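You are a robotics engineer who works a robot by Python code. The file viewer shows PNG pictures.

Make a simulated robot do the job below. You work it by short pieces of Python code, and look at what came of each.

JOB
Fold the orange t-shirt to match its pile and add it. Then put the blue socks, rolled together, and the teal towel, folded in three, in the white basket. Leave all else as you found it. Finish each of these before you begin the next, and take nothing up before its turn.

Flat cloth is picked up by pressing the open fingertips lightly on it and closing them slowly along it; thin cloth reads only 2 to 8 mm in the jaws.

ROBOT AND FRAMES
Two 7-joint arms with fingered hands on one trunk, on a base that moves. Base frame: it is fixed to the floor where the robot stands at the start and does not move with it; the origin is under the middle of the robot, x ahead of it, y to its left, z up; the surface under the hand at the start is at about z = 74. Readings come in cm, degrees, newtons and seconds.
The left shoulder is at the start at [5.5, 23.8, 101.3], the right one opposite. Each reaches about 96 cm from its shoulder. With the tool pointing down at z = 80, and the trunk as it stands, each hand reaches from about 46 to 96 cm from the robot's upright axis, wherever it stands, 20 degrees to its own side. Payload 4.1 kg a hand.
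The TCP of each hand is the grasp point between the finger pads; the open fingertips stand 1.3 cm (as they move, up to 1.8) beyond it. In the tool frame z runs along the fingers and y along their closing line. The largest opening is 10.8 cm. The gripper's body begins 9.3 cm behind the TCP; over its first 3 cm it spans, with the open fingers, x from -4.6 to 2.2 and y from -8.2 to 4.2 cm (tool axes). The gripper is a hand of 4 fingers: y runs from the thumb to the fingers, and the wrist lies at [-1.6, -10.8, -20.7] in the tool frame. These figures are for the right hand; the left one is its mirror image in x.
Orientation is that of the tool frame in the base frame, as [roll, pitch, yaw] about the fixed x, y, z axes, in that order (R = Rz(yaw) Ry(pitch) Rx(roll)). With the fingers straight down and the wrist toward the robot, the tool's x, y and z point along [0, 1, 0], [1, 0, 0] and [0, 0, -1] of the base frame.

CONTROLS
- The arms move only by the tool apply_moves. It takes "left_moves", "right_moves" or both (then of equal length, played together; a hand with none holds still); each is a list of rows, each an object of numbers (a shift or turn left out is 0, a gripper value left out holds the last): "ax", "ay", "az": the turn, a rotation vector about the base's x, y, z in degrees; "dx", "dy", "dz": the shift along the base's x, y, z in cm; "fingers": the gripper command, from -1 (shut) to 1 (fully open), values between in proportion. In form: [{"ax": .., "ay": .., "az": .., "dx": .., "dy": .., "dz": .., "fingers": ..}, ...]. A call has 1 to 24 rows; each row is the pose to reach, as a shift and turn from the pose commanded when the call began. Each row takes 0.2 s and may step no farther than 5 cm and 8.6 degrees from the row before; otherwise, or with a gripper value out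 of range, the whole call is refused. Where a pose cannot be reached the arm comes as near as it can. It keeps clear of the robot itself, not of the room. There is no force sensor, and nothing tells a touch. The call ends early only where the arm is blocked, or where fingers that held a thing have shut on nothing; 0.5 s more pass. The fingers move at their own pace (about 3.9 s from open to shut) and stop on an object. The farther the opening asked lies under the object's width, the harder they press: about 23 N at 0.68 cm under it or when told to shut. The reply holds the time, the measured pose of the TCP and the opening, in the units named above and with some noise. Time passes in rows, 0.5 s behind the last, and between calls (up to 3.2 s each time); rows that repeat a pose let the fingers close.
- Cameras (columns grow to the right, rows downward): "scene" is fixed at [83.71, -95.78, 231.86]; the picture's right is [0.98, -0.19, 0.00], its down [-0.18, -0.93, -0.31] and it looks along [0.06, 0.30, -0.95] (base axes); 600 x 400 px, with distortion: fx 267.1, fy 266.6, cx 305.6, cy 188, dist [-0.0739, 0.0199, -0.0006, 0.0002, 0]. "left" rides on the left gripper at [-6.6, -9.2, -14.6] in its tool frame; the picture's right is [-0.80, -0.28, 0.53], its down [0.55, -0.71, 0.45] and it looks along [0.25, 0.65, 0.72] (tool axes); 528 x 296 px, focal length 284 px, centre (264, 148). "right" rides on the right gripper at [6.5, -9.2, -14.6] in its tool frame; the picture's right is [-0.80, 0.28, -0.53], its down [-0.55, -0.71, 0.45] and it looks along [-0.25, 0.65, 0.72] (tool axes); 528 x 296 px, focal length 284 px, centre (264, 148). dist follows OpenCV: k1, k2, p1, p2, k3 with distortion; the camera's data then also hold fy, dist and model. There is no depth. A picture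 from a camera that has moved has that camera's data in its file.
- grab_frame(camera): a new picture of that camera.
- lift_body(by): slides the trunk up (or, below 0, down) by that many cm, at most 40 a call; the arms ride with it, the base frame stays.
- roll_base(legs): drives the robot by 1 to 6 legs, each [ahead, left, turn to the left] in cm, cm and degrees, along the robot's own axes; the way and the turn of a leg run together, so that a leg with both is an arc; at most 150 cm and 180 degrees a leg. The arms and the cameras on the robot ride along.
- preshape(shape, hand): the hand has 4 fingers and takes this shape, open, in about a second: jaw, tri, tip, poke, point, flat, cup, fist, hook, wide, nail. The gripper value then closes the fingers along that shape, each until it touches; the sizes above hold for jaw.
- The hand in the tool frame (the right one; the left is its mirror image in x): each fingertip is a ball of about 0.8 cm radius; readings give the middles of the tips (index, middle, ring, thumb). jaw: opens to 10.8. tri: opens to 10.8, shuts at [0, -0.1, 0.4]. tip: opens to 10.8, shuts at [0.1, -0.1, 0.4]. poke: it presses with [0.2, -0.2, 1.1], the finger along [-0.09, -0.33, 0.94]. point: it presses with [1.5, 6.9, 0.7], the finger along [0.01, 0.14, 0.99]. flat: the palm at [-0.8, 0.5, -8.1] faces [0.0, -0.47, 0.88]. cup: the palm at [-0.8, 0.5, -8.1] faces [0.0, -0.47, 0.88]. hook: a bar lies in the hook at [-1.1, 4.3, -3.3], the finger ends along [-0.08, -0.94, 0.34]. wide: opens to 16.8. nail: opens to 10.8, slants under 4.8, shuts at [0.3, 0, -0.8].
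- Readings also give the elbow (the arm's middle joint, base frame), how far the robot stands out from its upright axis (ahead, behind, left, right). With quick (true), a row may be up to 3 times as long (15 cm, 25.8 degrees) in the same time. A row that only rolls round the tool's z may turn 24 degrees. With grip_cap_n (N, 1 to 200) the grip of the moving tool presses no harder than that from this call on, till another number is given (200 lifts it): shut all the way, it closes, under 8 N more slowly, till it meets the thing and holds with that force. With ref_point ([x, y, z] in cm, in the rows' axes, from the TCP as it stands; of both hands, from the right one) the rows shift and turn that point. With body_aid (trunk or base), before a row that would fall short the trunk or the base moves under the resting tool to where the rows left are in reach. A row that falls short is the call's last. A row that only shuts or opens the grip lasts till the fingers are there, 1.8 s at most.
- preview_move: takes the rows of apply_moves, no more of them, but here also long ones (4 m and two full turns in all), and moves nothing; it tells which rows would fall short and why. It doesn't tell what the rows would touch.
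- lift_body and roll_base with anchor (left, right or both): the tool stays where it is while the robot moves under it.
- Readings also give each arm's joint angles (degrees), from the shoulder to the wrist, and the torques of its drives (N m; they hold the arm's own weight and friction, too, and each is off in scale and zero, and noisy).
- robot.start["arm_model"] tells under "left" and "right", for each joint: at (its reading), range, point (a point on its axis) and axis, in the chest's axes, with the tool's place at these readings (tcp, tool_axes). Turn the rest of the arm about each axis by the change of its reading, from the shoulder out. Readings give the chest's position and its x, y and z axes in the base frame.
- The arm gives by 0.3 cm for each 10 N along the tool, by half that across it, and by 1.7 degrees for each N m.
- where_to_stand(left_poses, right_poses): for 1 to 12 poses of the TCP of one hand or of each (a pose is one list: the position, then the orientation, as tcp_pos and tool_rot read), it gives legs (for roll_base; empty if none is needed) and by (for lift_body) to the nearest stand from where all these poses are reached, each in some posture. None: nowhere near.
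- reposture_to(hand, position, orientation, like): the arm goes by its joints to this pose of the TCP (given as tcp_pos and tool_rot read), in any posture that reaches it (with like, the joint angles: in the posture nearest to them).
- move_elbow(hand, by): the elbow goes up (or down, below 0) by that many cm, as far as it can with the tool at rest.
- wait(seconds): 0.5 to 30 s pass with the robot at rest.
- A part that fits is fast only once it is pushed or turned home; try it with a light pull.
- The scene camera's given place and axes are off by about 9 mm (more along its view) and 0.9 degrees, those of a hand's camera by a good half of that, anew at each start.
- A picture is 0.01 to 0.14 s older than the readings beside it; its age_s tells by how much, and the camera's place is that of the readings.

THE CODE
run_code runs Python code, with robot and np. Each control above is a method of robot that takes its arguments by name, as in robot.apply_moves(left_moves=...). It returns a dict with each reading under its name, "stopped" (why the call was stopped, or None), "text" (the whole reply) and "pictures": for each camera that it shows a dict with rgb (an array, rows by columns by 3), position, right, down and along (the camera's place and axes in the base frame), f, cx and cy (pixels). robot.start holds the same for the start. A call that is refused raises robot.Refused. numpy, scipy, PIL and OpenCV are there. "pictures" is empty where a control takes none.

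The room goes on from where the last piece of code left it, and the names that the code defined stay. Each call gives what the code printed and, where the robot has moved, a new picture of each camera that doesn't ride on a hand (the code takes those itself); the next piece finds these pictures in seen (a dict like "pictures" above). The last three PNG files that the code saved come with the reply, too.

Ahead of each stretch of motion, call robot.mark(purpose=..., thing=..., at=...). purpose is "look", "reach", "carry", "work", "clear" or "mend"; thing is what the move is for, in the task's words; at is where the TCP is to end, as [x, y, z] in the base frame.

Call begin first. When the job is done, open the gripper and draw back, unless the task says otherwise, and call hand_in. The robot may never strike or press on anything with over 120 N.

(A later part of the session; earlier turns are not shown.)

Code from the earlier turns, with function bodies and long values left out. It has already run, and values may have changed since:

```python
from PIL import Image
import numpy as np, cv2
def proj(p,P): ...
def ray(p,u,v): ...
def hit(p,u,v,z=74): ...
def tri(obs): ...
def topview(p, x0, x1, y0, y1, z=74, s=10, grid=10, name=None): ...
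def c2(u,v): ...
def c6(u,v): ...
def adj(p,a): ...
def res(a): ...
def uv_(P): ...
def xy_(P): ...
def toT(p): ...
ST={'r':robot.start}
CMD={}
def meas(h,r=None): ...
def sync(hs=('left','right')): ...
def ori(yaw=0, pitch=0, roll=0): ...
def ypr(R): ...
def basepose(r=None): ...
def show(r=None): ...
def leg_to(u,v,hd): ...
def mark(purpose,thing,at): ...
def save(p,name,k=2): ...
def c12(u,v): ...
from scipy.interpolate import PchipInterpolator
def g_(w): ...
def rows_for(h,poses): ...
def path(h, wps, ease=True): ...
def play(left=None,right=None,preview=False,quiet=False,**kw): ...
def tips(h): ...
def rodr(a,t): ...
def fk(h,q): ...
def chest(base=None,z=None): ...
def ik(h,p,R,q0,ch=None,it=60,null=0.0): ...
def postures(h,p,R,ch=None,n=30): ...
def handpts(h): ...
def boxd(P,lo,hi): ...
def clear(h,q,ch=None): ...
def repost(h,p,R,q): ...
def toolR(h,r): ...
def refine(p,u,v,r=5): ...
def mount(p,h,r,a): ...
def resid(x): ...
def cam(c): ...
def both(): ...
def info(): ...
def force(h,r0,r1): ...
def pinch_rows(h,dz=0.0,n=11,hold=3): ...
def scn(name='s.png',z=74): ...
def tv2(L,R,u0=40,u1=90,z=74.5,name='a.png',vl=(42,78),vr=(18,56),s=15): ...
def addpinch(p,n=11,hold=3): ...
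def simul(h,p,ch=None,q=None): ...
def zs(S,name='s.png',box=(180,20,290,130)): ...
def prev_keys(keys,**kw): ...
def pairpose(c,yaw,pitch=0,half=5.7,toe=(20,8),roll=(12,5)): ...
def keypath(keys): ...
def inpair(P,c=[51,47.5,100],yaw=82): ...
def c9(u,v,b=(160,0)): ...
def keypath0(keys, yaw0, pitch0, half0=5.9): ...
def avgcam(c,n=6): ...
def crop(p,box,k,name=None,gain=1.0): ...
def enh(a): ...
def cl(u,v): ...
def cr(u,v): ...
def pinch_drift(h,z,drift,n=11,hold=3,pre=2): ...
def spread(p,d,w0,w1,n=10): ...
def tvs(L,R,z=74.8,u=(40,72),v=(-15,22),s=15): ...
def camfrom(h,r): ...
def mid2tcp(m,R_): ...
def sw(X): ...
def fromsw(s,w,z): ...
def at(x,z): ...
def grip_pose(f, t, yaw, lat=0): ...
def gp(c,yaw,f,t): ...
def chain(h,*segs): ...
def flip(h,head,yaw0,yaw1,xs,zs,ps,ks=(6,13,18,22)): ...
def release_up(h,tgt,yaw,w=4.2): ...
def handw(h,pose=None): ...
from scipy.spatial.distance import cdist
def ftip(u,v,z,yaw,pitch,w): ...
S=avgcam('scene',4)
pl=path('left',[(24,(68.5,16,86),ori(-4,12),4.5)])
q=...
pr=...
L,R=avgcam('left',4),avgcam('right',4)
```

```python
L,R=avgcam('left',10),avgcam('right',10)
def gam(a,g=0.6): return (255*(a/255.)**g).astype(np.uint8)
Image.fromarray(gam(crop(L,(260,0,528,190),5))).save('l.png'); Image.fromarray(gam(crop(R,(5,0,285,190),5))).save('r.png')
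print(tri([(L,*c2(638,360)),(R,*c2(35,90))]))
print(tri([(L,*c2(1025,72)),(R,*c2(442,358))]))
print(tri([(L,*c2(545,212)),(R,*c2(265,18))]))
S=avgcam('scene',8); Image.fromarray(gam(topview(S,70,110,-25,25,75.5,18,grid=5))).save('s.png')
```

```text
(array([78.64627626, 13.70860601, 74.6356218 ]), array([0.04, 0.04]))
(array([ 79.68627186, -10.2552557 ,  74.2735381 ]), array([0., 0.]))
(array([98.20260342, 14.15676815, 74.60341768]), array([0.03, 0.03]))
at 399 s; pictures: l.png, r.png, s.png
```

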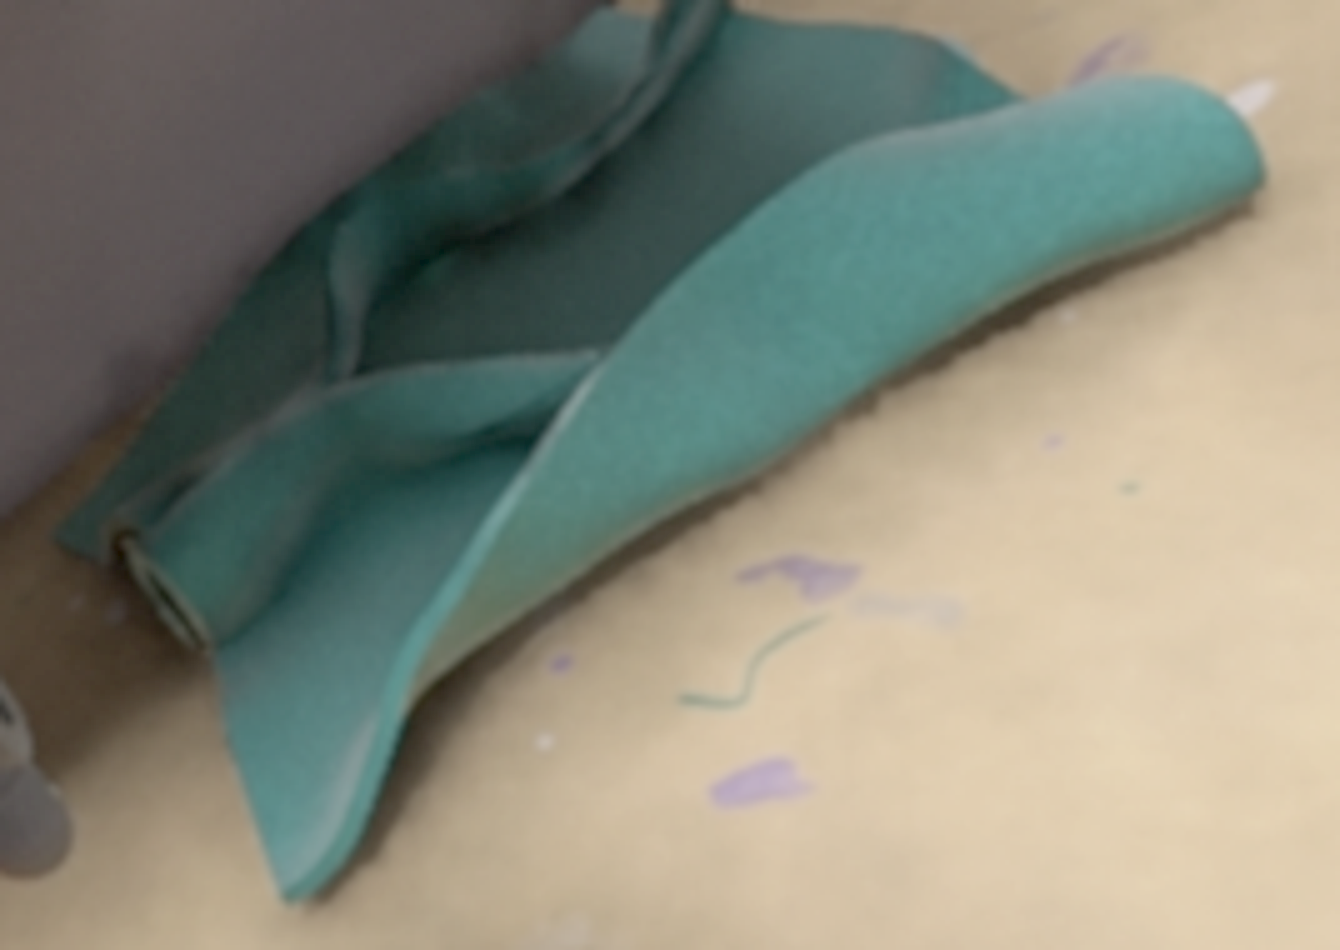

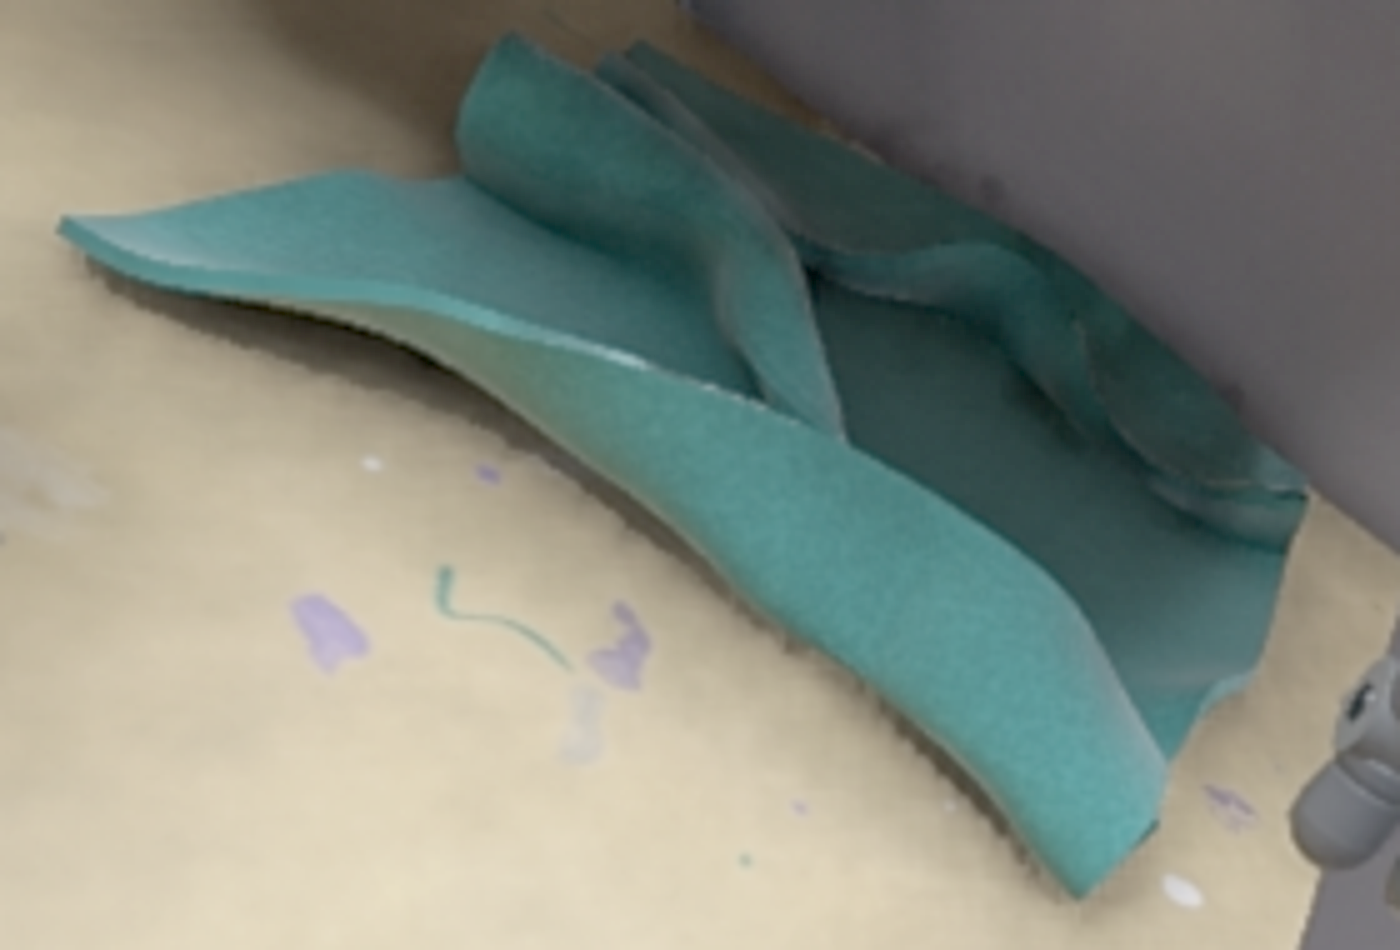

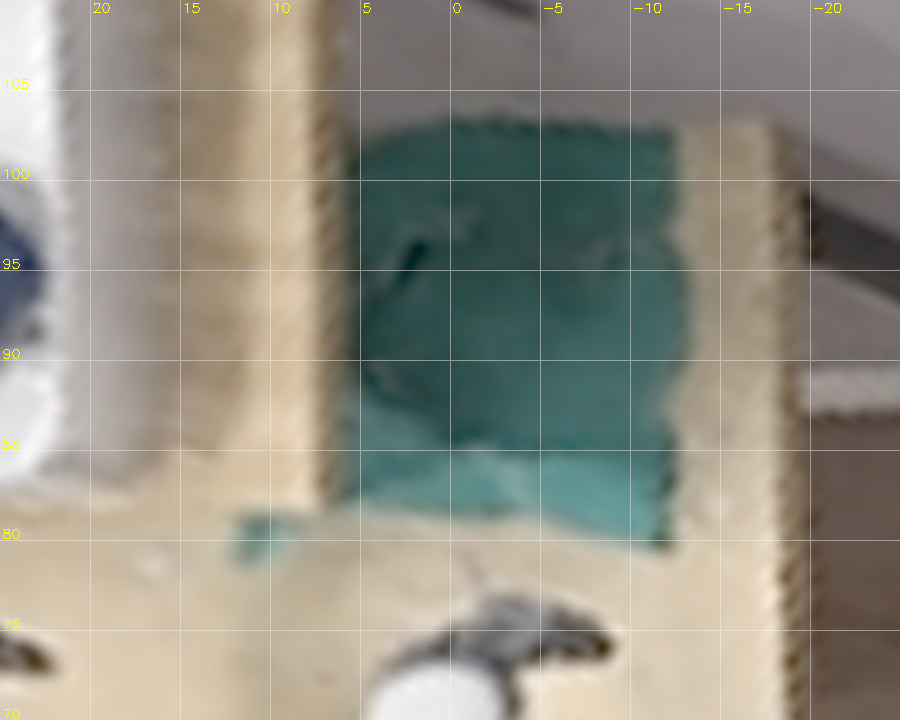

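```python
def dens(pts,n=300):
    pts=np.array(pts,float); d=np.r_[0,np.cumsum(np.linalg.norm(np.diff(pts,axis=0),axis=1))]
    return PchipInterpolator(d,pts)(np.linspace(0,d[-1],n))
def matchcurve(A,pa,B,pb):
    pb=dens(pb); out=[]
    for a in pa:
        rs=[tri([(A,*a),(B,*b)]) for b in pb]
        e=[np.linalg.norm(np.cross(X-A['position'],ray(A,*a))) for X,_ in rs]; i=int(np.argmin(e)); out.append(np.r_[rs[i][0],e[i]])
    return np.array(out)
cl=lambda pts:[((x+.5)/5-.5+260,(y+.5)/5-.5) for x,y in pts]; cr=lambda pts:[((x+.5)/5-.5+5,(y+.5)/5-.5) for x,y in pts]
np.set_printoptions(suppress=True)
print(matchcurve(L,cl([(290,890),(340,845),(382,745),(412,650),(490,535),(550,435),(600,365),(700,265),(780,195),(850,150),(950,125),(1050,100),(1130,76)]),R,cr([(62,225),(150,275),(260,288),(420,298),(520,325),(640,362),(760,405),(850,445),(960,510),(1060,585),(1110,670),(1165,765)])).round(1))
print('bottom of curl')
print(matchcurve(L,cl([(430,690),(600,565),(780,455),(950,335),(1100,260),(1250,195)]),R,cr([(300,315),(400,345),(500,410),(640,510),(760,610),(900,710),(1000,800),(1085,895)])).round(1))
for px in ((1155,828),(1165,765)):
    for z in (75,76,77,78):
        X=hit(R,*cr([px])[0],z); uv=proj(L,X)[0]; print(px,X.round(1),((uv[0]-260+.5)*5).round(),((uv[1]+.5)*5).round())
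```

```text
[[81.4 14.1 72.1  0. ]
 [79.6 12.2 74.2  0. ]
 [80.2 10.1 75.4  0. ]
 [81.1  8.3 76.4  0. ]
 [81.4  5.5 77.5  0. ]
 [82.7  3.1 77.6  0. ]
 [83.7  1.2 77.6  0. ]
 [83.3 -1.4 78.4  0. ]
 [83.4 -3.5 78.5  0. ]
 [84.9 -6.  77.2  0. ]
 [73.3 -0.7 85.2  0. ]
 [70.7 -0.1 86.7  0. ]
 [69.2  0.1 87.5  0. ]]
bottom of curl
[[ 85.8   8.2  70.6   0. ]
 [ 80.5   4.1  75.7   0. ]
 [ 71.9   3.4  83.5   0. ]
 [ 80.1  -4.   75.5   0. ]
 [ 81.7  -8.4  73.1   0. ]
 [ 80.3 -10.4  73.6   0.1]]
(1155, 828) [ 82.3 -11.   75. ] 1178.0 101.0
(1155, 828) [ 81.2 -10.7  76. ] 1210.0 78.0
(1155, 828) [ 80.1 -10.5  77. ] 1246.0 52.0
(1155, 828) [ 78.9 -10.3  78. ] 1286.0 23.0
(1165, 765) [ 84.5 -10.5  75. ] 1070.0 97.0
(1165, 765) [ 83.3 -10.3  76. ] 1100.0 75.0
(1165, 765) [ 82.1 -10.1  77. ] 1134.0 51.0
(1165, 765) [80.9 -9.9 78. ] 1170.0 24.0
at 399 s; pictures: none, as the robot has not moved
```

```python
c=(80,-7.3); yw=6
r0=gp(c,yw,(7.8,81),(-2,80.6)); r1=gp(c,yw,(7.8,75.8),(-2,75.7)); r2=gp(c,yw,(4.8,75.6),(-1.8,75.9)); r3=gp(c,yw,(2.9,76.6),(-1.2,77.0)); r4=gp(c,yw,(1.5,78.3),(-0.1,78.3))
pr=chain('right',([(10,*r0),(16,*r1)],True))
pl=chain('left',([(10,(81,11.2,80),ori(-8,5),5.2),(16,(81.8,10.8,75.35),ori(-8,2),5.2)],True))
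ql=simul('left',pl); qr=simul('right',pr)
print(min(cdist(handw('left',x),handw('right',y)).min() for x,y in zip(pl,pr)))
_=play(left=pl,right=pr,preview=True)
```

```text
left margin 32 err 0.0 shelf 2.6 q [ 38.   9. -52.  64.   5. -55.  54.]
right margin 28 err 0.0 shelf -0.6 q [ 47.  35. -76.  75.  22. -45.  70.]
3.783259671435297
every row is in reach
left fingertips at the last pose, as now bent (base frame): [[79.6, 30.4, 75.0], [79.4, 32.2, 75.0], [79.2, 34.0, 75.3], [73.4, 30.9, 74.9]]
right fingertips at the last pose, as now bent (base frame): [[84.6, 15.9, 75.6], [85.3, 14.2, 75.6], [86.0, 12.5, 75.9], [79.3, 12.7, 75.7]]
at 399 s; pictures: scene
```

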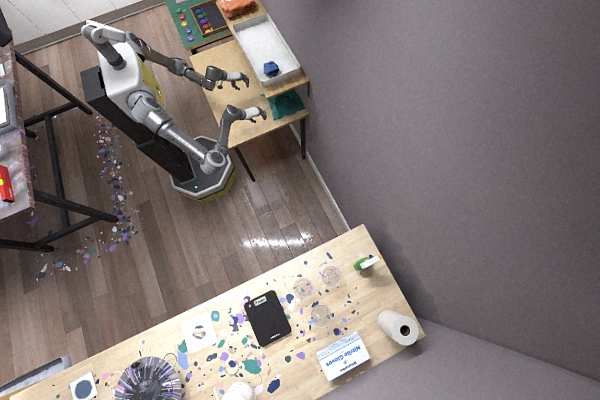

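```python
r0=gp(c,yw,(7.4,80.8),(-2.1,78.3)); r1=gp(c,yw,(7.8,75.9),(-2,75.4))
pr=chain('right',([(6,(77,-9,82.3),ori(5,16),6.8),(11,*r0),(17,*r1)],True))
pl=chain('left',([(11,(80.5,11.2,79.3),ori(-8,9),5.2),(17,(81.8,10.8,75.35),ori(-8,2),5.2)],True))
ql=simul('left',pl); qr=simul('right',pr)
print(min(cdist(handw('left',x),handw('right',y)).min() for x,y in zip(pl,pr)))
mark('reach','teal towel',r1[0]); play(left=pl,right=pr); info()
L,R=both()
```

```text
left margin 32 err 0.0 shelf 4.2 q [ 39.   9. -53.  64.   5. -55.  54.]
right margin 28 err 0.0 shelf 3.5 q [ 47.  36. -77.  76.  18. -43.  74.]
3.5204785571457298
t 402.4 stopped None base [10.4  9.9 -0.2] chest z 128.48
left [81.93 10.77 75.49] [-8.2  1.8  0.3] w 5.13 elb [ 44.  34. 100.] q [38.5, 8.9, -51.9, 64.9, 5.1, -55.7, 53.5]
right [82.98 -7.02 75.88] [6.2 2.9 0. ] w 8.44 elb [ 47. -30. 108.] q [46.6, 36.2, -77.0, 76.5, 17.5, -43.3, 74.3]
left tips [[-0.95, 3.28, 0.35], [0.97, 3.32, 0.43], [2.81, 3.36, 0.04], [0.33, -3.44, 0.28]] tipz [75.24 75.17 75.57 75.1 ] err [ 0.13 -0.03  0.14] tq [22.63, -0.35, 5.3, 6.78, -0.89, 0.32, 0.04]
right tips [[0.92, 4.95, 0.4], [-1.04, 4.94, 0.4], [-2.84, 4.89, 0.09], [-0.61, -4.91, 0.3]] tipz [75.73 75.73 76.04 75.33] err [ 0.11 -0.02 -0.07] tq [22.34, 7.0, 10.06, 2.56, -0.86, -0.02, -0.3]
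at 402 s; pictures: scene, left.png, right.png
```

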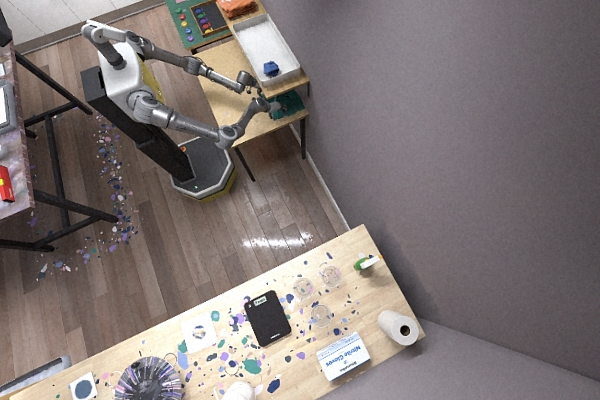

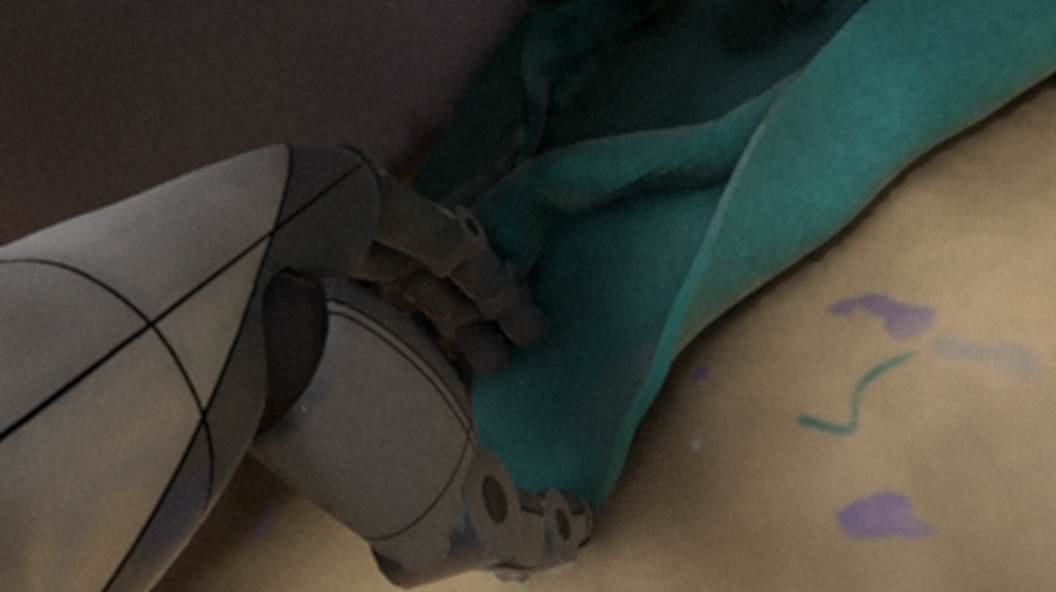

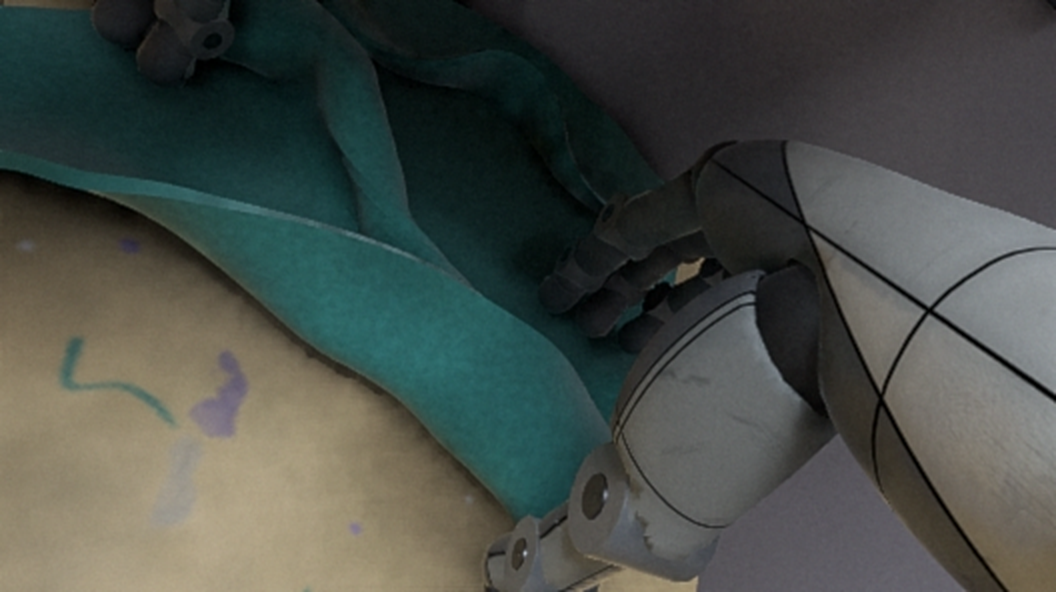

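```python
pr=chain('right',([(7,*r2),(12,*r3),(18,r4[0],r4[1],0.0),(22,None,None,0.0)],False))
pl=pinch_rows('left',n=13,hold=3)
simul('right',pr)
play(left=pl,right=pr,grip_cap_n=25); info()
L,R=avgcam('left',3),avgcam('right',3); Image.fromarray(gam(crop(L,(0,0,528,296),2))).save('left.png'); Image.fromarray(gam(crop(R,(0,0,528,296),2))).save('right.png')
```

```text
right margin 59 err 0.0 shelf 0.6 q [ 48.  40. -78.  85.  22. -49.  74.]
t 407.3 stopped None base [10.4  9.9 -0.2] chest z 128.57
left [81.84 10.73 75.42] [-8.3  1.9  0.2] w 1.01 elb [ 44.  35. 100.] q [38.2, 8.9, -52.0, 64.9, 4.8, -55.3, 53.6]
right [80.79 -7.21 78.53] [ 6.  -0.2  0. ] w 0.97 elb [ 47. -32. 110.] q [48.4, 40.2, -77.9, 85.2, 22.6, -49.2, 73.8]
left tips [[-0.8, 1.24, 0.4], [0.99, 1.24, 0.32], [2.84, 0.88, -0.05], [-0.21, -0.6, 0.13]] tipz [75.06 75.14 75.51 75.27] err [ 0.04 -0.07  0.07] tq [22.54, 1.38, 5.62, 6.32, -1.08, 0.13, 0.04]
right tips [[0.87, 1.28, 0.4], [-0.97, 1.4, 0.37], [-2.78, 0.83, 0.12], [0.15, -0.37, 0.03]] tipz [78.13 78.16 78.41 78.5 ] err [ 0.09  0.02 -0.07] tq [21.76, 8.19, 10.66, 2.92, -0.98, 0.08, -0.33]
at 407 s; pictures: scene, left.png, right.png
```

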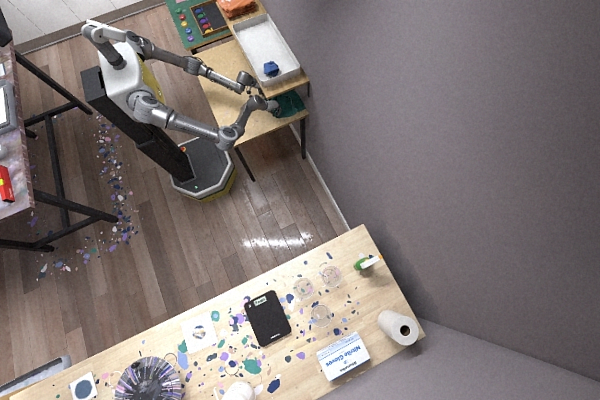

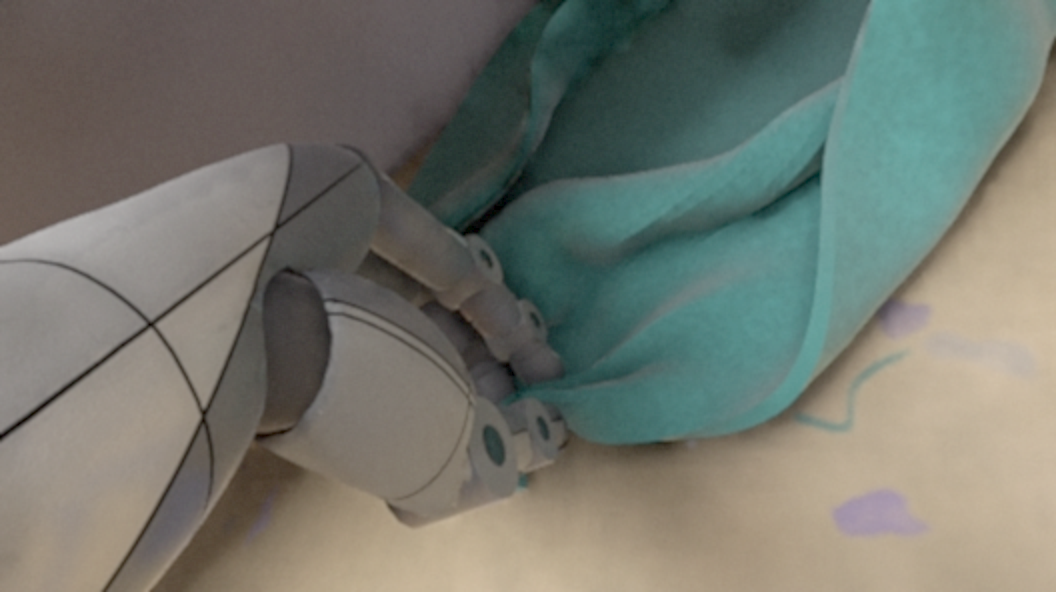

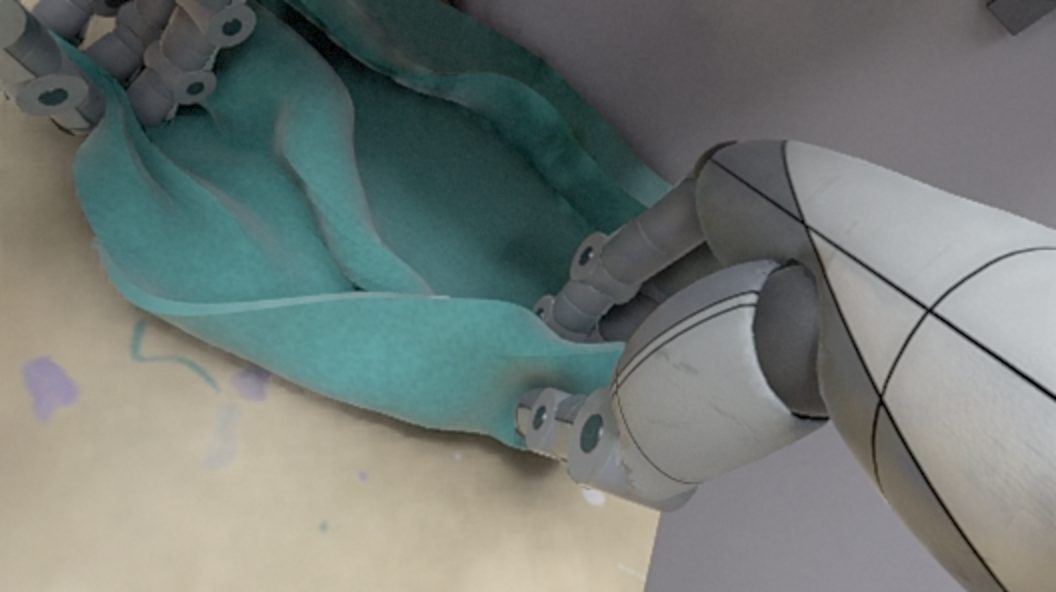

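```python
S=cam('scene'); a=topview(S,-130,60,-90,110,0,4,grid=20); b=topview(S,-130,60,-90,110,80,4,grid=20); Image.fromarray(np.hstack([a,b])).save('s.png')
print([k for k in ST['r'].keys()]); print({k:ST['r'][k] for k in ST['r'] if 'stand' in k or 'out' in k})
```

```text
['stopped', 'text', 't', 'left_tcp_pos', 'left_tool_rot', 'left_gripper_width', 'left_shape', 'left_fingertips', 'left_joint angles', 'left_joint torques', 'left_elbow', 'right_tcp_pos', 'right_tool_rot', 'right_gripper_width', 'right_shape', 'right_fingertips', 'right_joint angles', 'right_joint torques', 'right_elbow', "left joints allow a turn about the tool's z of", "right joints allow a turn about the tool's z of", 'trunk travel left (down, up)', 'robot x, y, heading', 'stands out', 'chest position', 'chest axes', 'pictures']
{"left joints allow a turn about the tool's z of": [80.0, -40.0], "right joints allow a turn about the tool's z of": [60.0, -40.0], 'stands out': [77.0, 29.0, 33.0, 50.0]}
at 407 s; pictures: s.png
```

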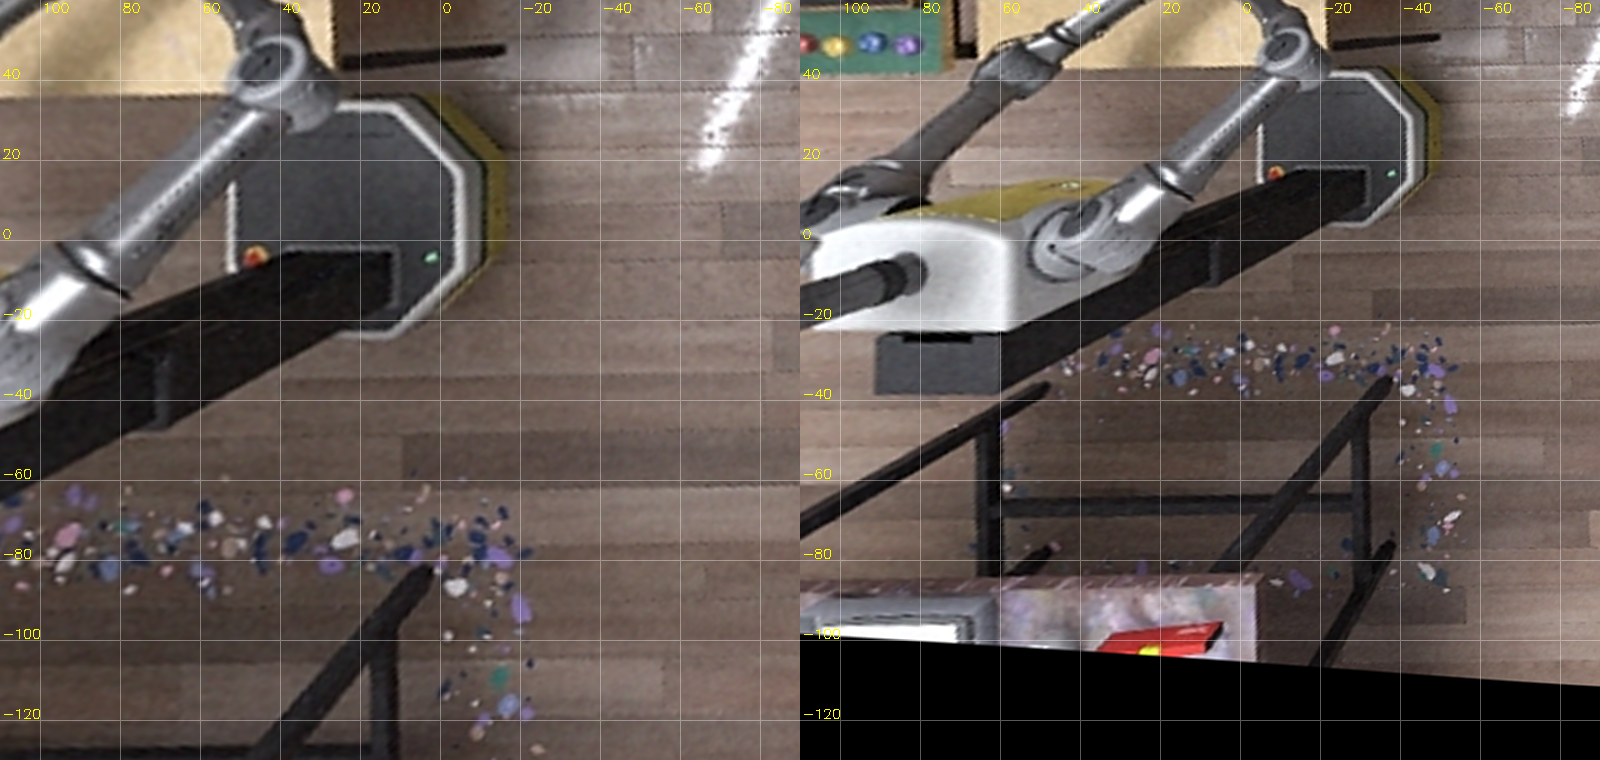

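```python
def two(keys,ease=True,dl=(0,0,0),toe=7):
    # keys: (row, u, vc, z, pitch, half)
    pl=path('left',[(k,np.array([u,vc+hf,z])+dl,ori(-toe,pt),None) for k,u,vc,z,pt,hf in keys],ease=ease)
    pr=path('right',[(k,(u,vc-hf,z),ori(toe,pt),None) for k,u,vc,z,pt,hf in keys],ease=ease)
    return pl,pr
def chk(pl,pr,ch=None,ql=None,qr=None):
    a=simul('left',pl,ch,ql); b=simul('right',pr,ch,qr); print('gap',round(min(cdist(handw('left',x),handw('right',y)).min() for x,y in zip(pl,pr)),1)); return a,b
pl,pr=two([(6,76,2.5,80,8,9.3),(13,68.5,5,87,6,9.5),(20,66.5,8,100,-3,9.6),(27,66,10,113,-8,9.6)])
chk(pl,pr)
```

```text
left margin 0 err 0.01 shelf 1.7 q [  56.   37.  -39.  131.   52. -115.   71.]
right margin 11 err 0.0 shelf 1.7 q [ 70.  50. -57. 132.  61. -97.  82.]
gap 4.1
at 407 s; pictures: none, as the robot has not moved
```

```python
pl,pr=two([(6,77,2.5,80,8,9.3),(12,72,5,84,6,9.5)])
ql,qr=chk(pl,pr)
sv={h:list(CMD[h]) for h in CMD}
d=np.array([-15.4,10,0]); CMD['left']=[pl[-1][0]+d,pl[-1][1],-1.]; CMD['right']=[pr[-1][0]+d,pr[-1][1],-1.]
ch=chest((-5,20,0),128.5)
p2=two([(10,56,18,100,2,9.6),(17,55,20,113,0,9.6)]); ql,qr=chk(*p2,ch,ql,qr)
CMD['left']=list(p2[0][-1]); CMD['right']=list(p2[1][-1])
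p3=two([(8,45,20,111,-5,9.6),(16,58,20,99,-10,9.6),(26,76,20,87,0,9.6),(36,60,20,77,25,9.6)]); chk(*p3,ch,ql,qr)
for h in sv: CMD[h]=sv[h]
```

```text
left margin 32 err 0.0 shelf 4.3 q [ 26.  19. -50. 101.  -2. -74.  55.]
right margin 35 err 0.0 shelf 2.1 q [ 42.  46. -76. 109.   8. -63.  82.]
gap 4.2
left margin 0 err 0.01 shelf 11.9 q [  51.   27.  -33.  125.   33. -115.   56.]
right margin 16 err 0.0 shelf 11.9 q [ 70.  51. -61. 128.  51. -91.  80.]
gap 4.6
left margin 0 err 0.01 shelf 0.4 q [ 21.  25. -56.  84. -32. -45.  81.]
right margin 0 err 0.0 shelf 0.4 q [ 28.  31. -68.  85. -30. -49.  93.]
gap 3.9
at 407 s; pictures: none, as the robot has not moved
```

```python
mark('carry','teal towel',(72,-4.5,84)); play(left=pl,right=pr,quiet=True)
print(ST['r']['left_gripper_width'],ST['r']['right_gripper_width'])
ST['r']=robot.roll_base(legs=[leg_to(-6,20,0)]); sync()
for h in CMD: CMD[h][2]=-1.0
show(); L,R=both(); S=avgcam('scene',4); topview(S,40,110,-20,50,75,13,grid=5,name='s.png'); _=0
```

```text
0.72 0.82
t 412.6 stopped None base [-6.1 19.9 -0. ] chest z 128.47
left [55.75 25.   83.91] [-6.9  6.   0.1] w 0.67 elb [21. 53. 96.] q [26.3, 18.9, -50.7, 101.5, -2.2, -74.9, 55.1]
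right [55.87  6.06 83.92] [7.1 5.9 0.1] w 0.82 elb [ 27. -26. 110.] q [42.0, 46.4, -76.0, 108.9, 7.9, -63.1, 82.9]
at 413 s; pictures: scene, left.png, right.png, s.png
```

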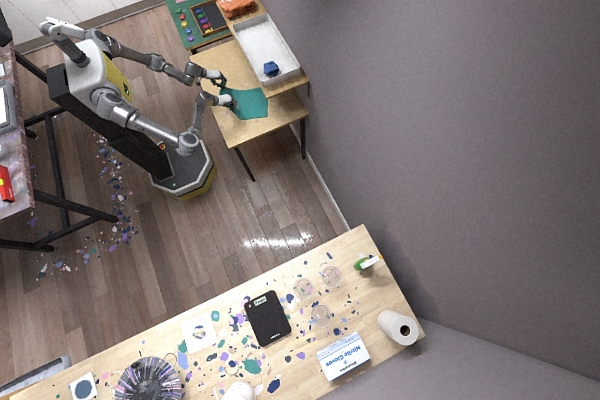

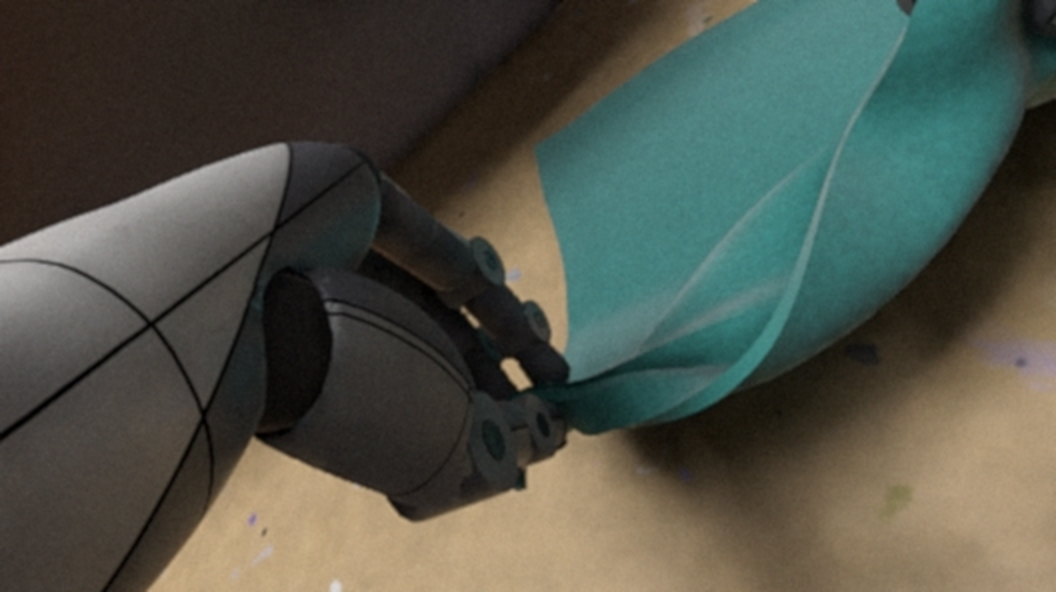

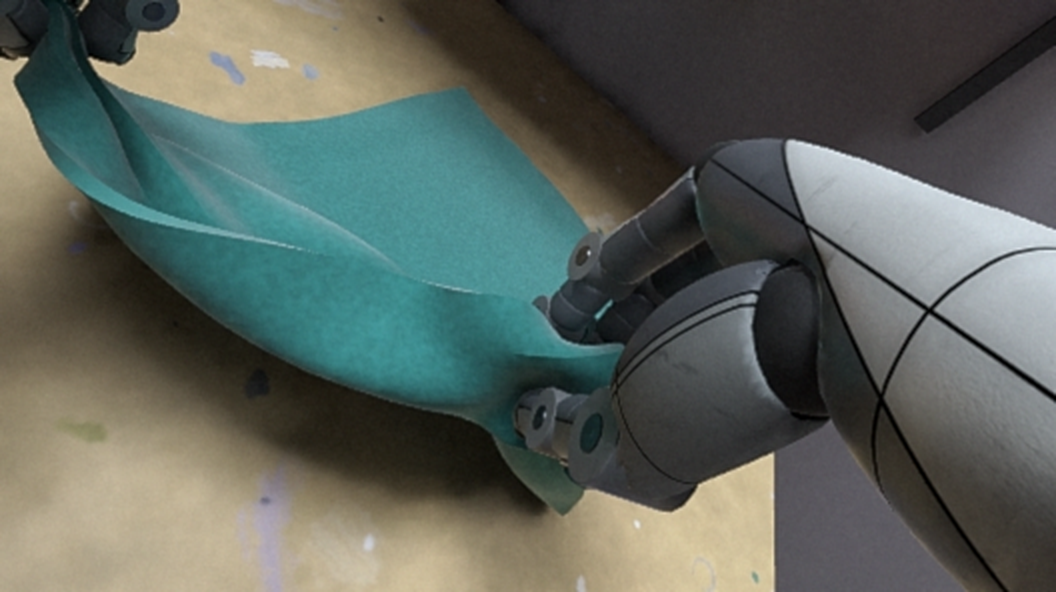

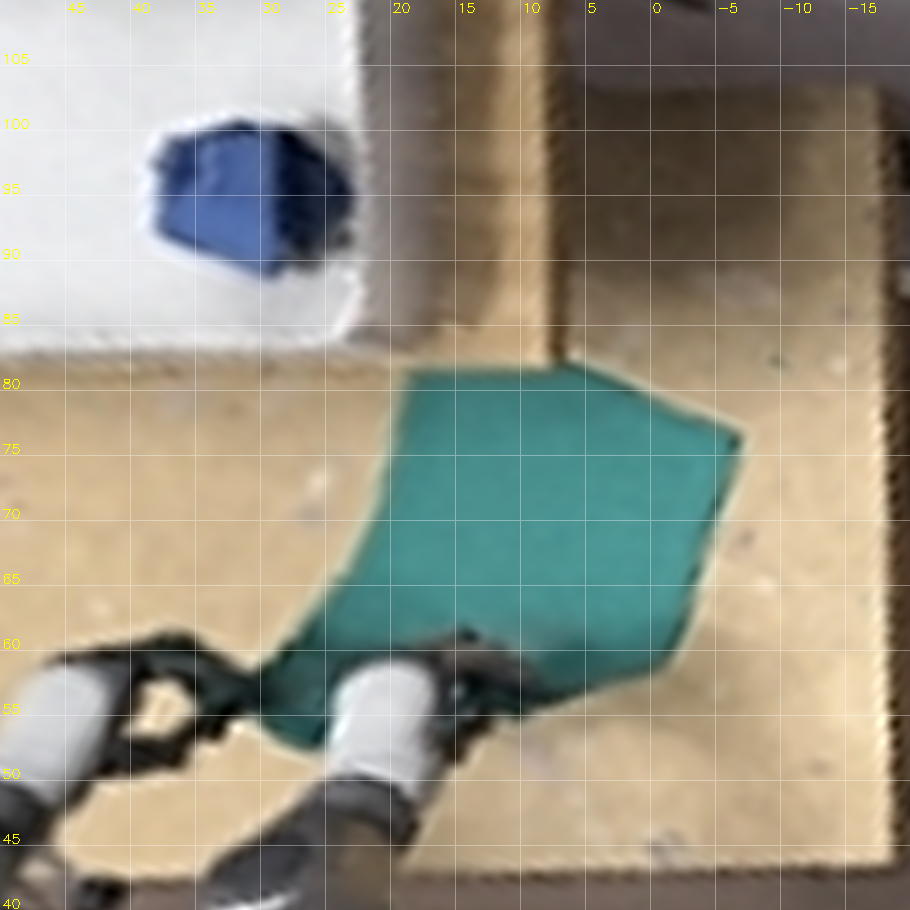

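```python
print('far left',tri([(L,*c2(535,148)),(R,*c2(464,88))]))
FL=tri([(L,*c2(535,148)),(R,*c2(464,88))])[0]
print('far edge', hit(L,*c2(750,2),74.5).round(1), hit(R,*c2(585,228),74.5).round(1))
le=matchcurve(L,[c2(*p) for p in ((535,148),(545,195),(558,235),(565,280),(567,330),(569,375))],R,[c2(*p) for p in ((464,88),(400,101),(340,117),(290,122),(240,124),(190,112),(140,97),(100,75))]); print(le.round(1))
te=matchcurve(L,[c2(*p) for p in ((590,432),(650,423),(710,402),(760,355),(797,280),(822,205),(850,125),(890,60),(905,25))],R,[c2(*p) for p in ((16,80),(35,130),(60,168),(100,197),(160,217),(250,238),(340,258),(410,280),(500,295),(545,325))]); print(te.round(1))
print('right side low corner',hit(R,*c2(563,515),74.5).round(1))
S=avgcam('scene',8); a=topview(S,50,92,-15,35,74.5,20,grid=5,name='s.png'); tvs(L,R,z=74.5,u=(50,92),v=(-12,32),s=14)
```

```text
far left (array([86.04898019, 19.02857914, 73.65794731]), array([0.08, 0.08]))
far edge [79.8  2.  74.5] [80.6  5.  74.5]
[[85.4 19.  74.   0. ]
 [79.6 20.7 73.9  0. ]
 [74.9 21.7 73.9  0. ]
 [71.2 23.  73.7  0. ]
 [67.5 24.5 73.9  0. ]
 [61.1 24.6 78.2  0. ]]
[[92.9 39.3 27.7  0. ]
 [53.5 21.8 83.4  0. ]
 [53.4 20.2 82.5  0. ]
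 [50.8 18.7 87.3  0. ]
 [53.6 16.4 84.4  0. ]
 [55.1 14.4 84.3  0. ]
 [57.4 11.7 83.5  0. ]
 [56.8 10.5 85.1  0. ]
 [57.3  9.5 85.3  0. ]]
right side low corner [59.3 -0.7 74.5]
at 413 s; pictures: s.png, a.png
```

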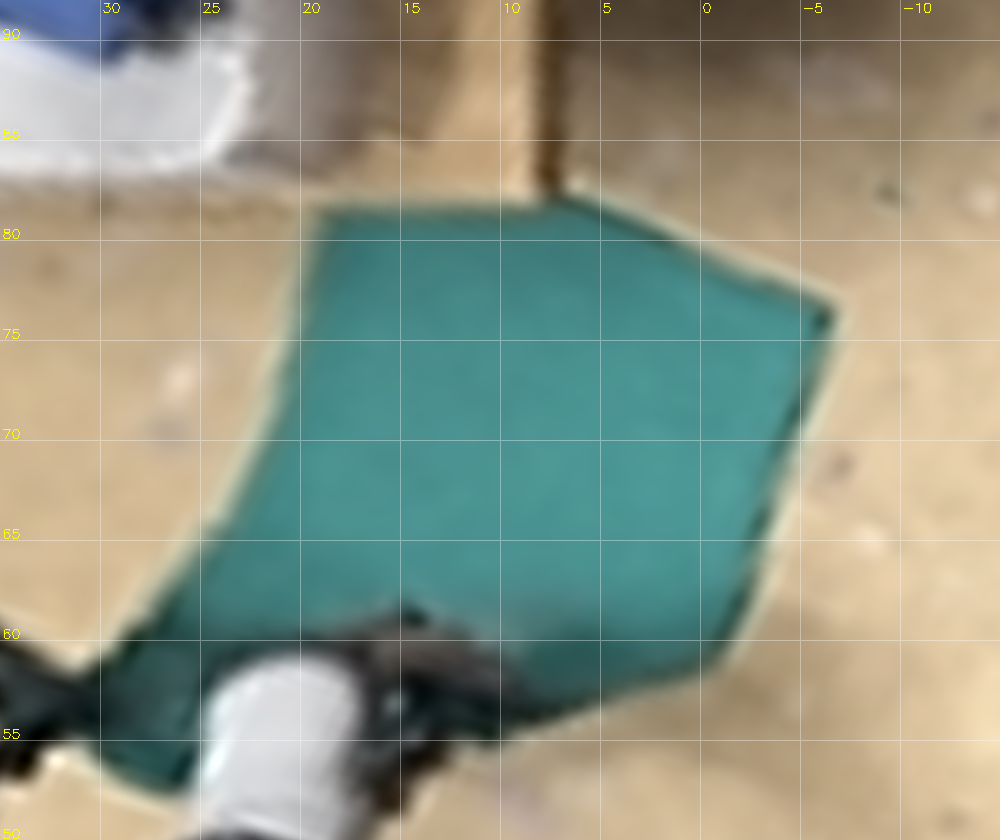

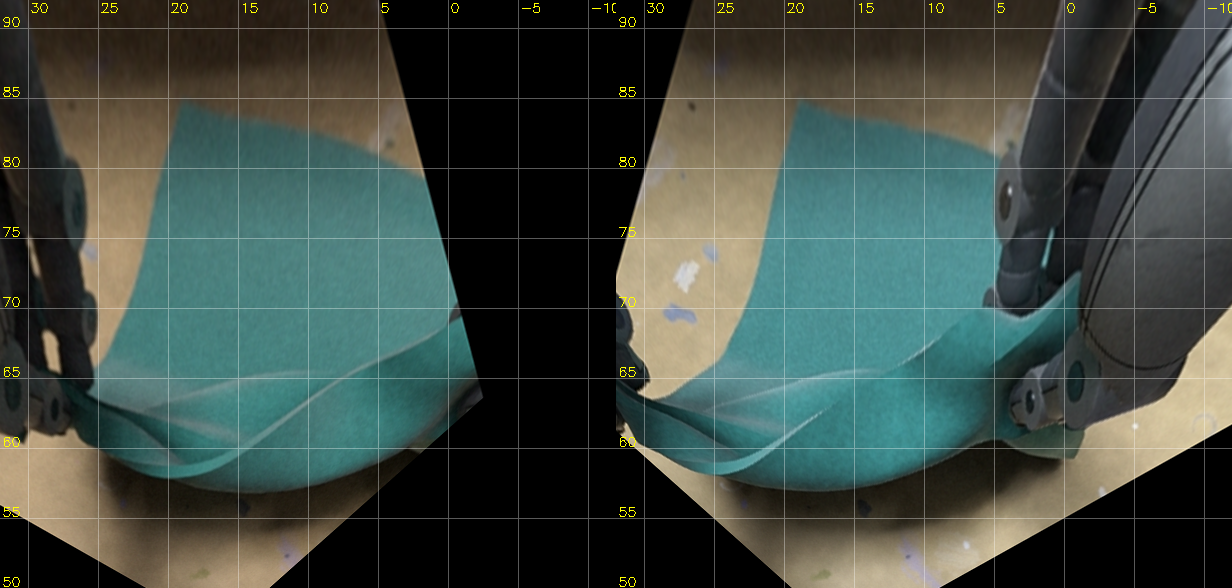

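```python
pl,pr=two([(8,50,14.8,80,12,10.0),(16,43,14.5,77.8,18,10.3)],toe=7)
ql,qr=chk(pl,pr); _=play(left=pl,right=pr,preview=True)
```

```text
left margin 38 err 0.0 shelf 19.5 q [  6.  21. -59. 106. -34. -62.  68.]
right margin 31 err 0.0 shelf 19.5 q [ 20.  48. -79. 113. -31. -63.  96.]
gap 4.7
every row is in reach
left fingertips at the last pose, as now bent (base frame): [[36.8, 33.9, 77.8], [36.5, 35.9, 77.8], [35.7, 37.6, 78.1], [34.9, 34.5, 77.6]]
right fingertips at the last pose, as now bent (base frame): [[41.3, 16.3, 77.8], [42.3, 14.4, 77.8], [42.3, 12.5, 78.0], [40.0, 14.8, 77.7]]
at 413 s; pictures: scene
```

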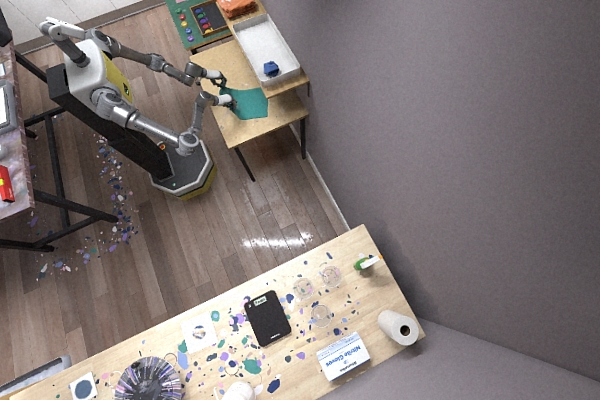

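```python
mark('work','teal towel',pr[-1][0]); play(left=pl,right=pr)
L,R=avgcam('left',3),avgcam('right',3); save(L,'left.png'); save(R,'right.png'); S=avgcam('scene',6); a=topview(S,38,90,-10,35,74.5,14,grid=5); b=topview(L,38,90,-5,32,74.5,14,grid=5); c_=topview(R,38,90,-5,32,74.5,14,grid=5); Image.fromarray(np.hstack([a,b,c_])).save('a.png')
```

```text
t 416.4 stopped None base [-6.1 19.9 -0. ] chest z 128.51
left [42.96 24.67 77.86] [-7.2 17.9  0. ] w 0.53 elb [ 6. 55. 92.] q [5.2, 20.7, -59.1, 106.2, -34.2, -62.1, 67.3]
right [42.93  4.37 77.86] [ 6.9 18.   0.1] w 0.78 elb [ 14. -29. 103.] q [19.8, 47.9, -78.3, 112.9, -30.8, -62.6, 96.2]
at 416 s; pictures: scene, left.png, right.png, a.png
```

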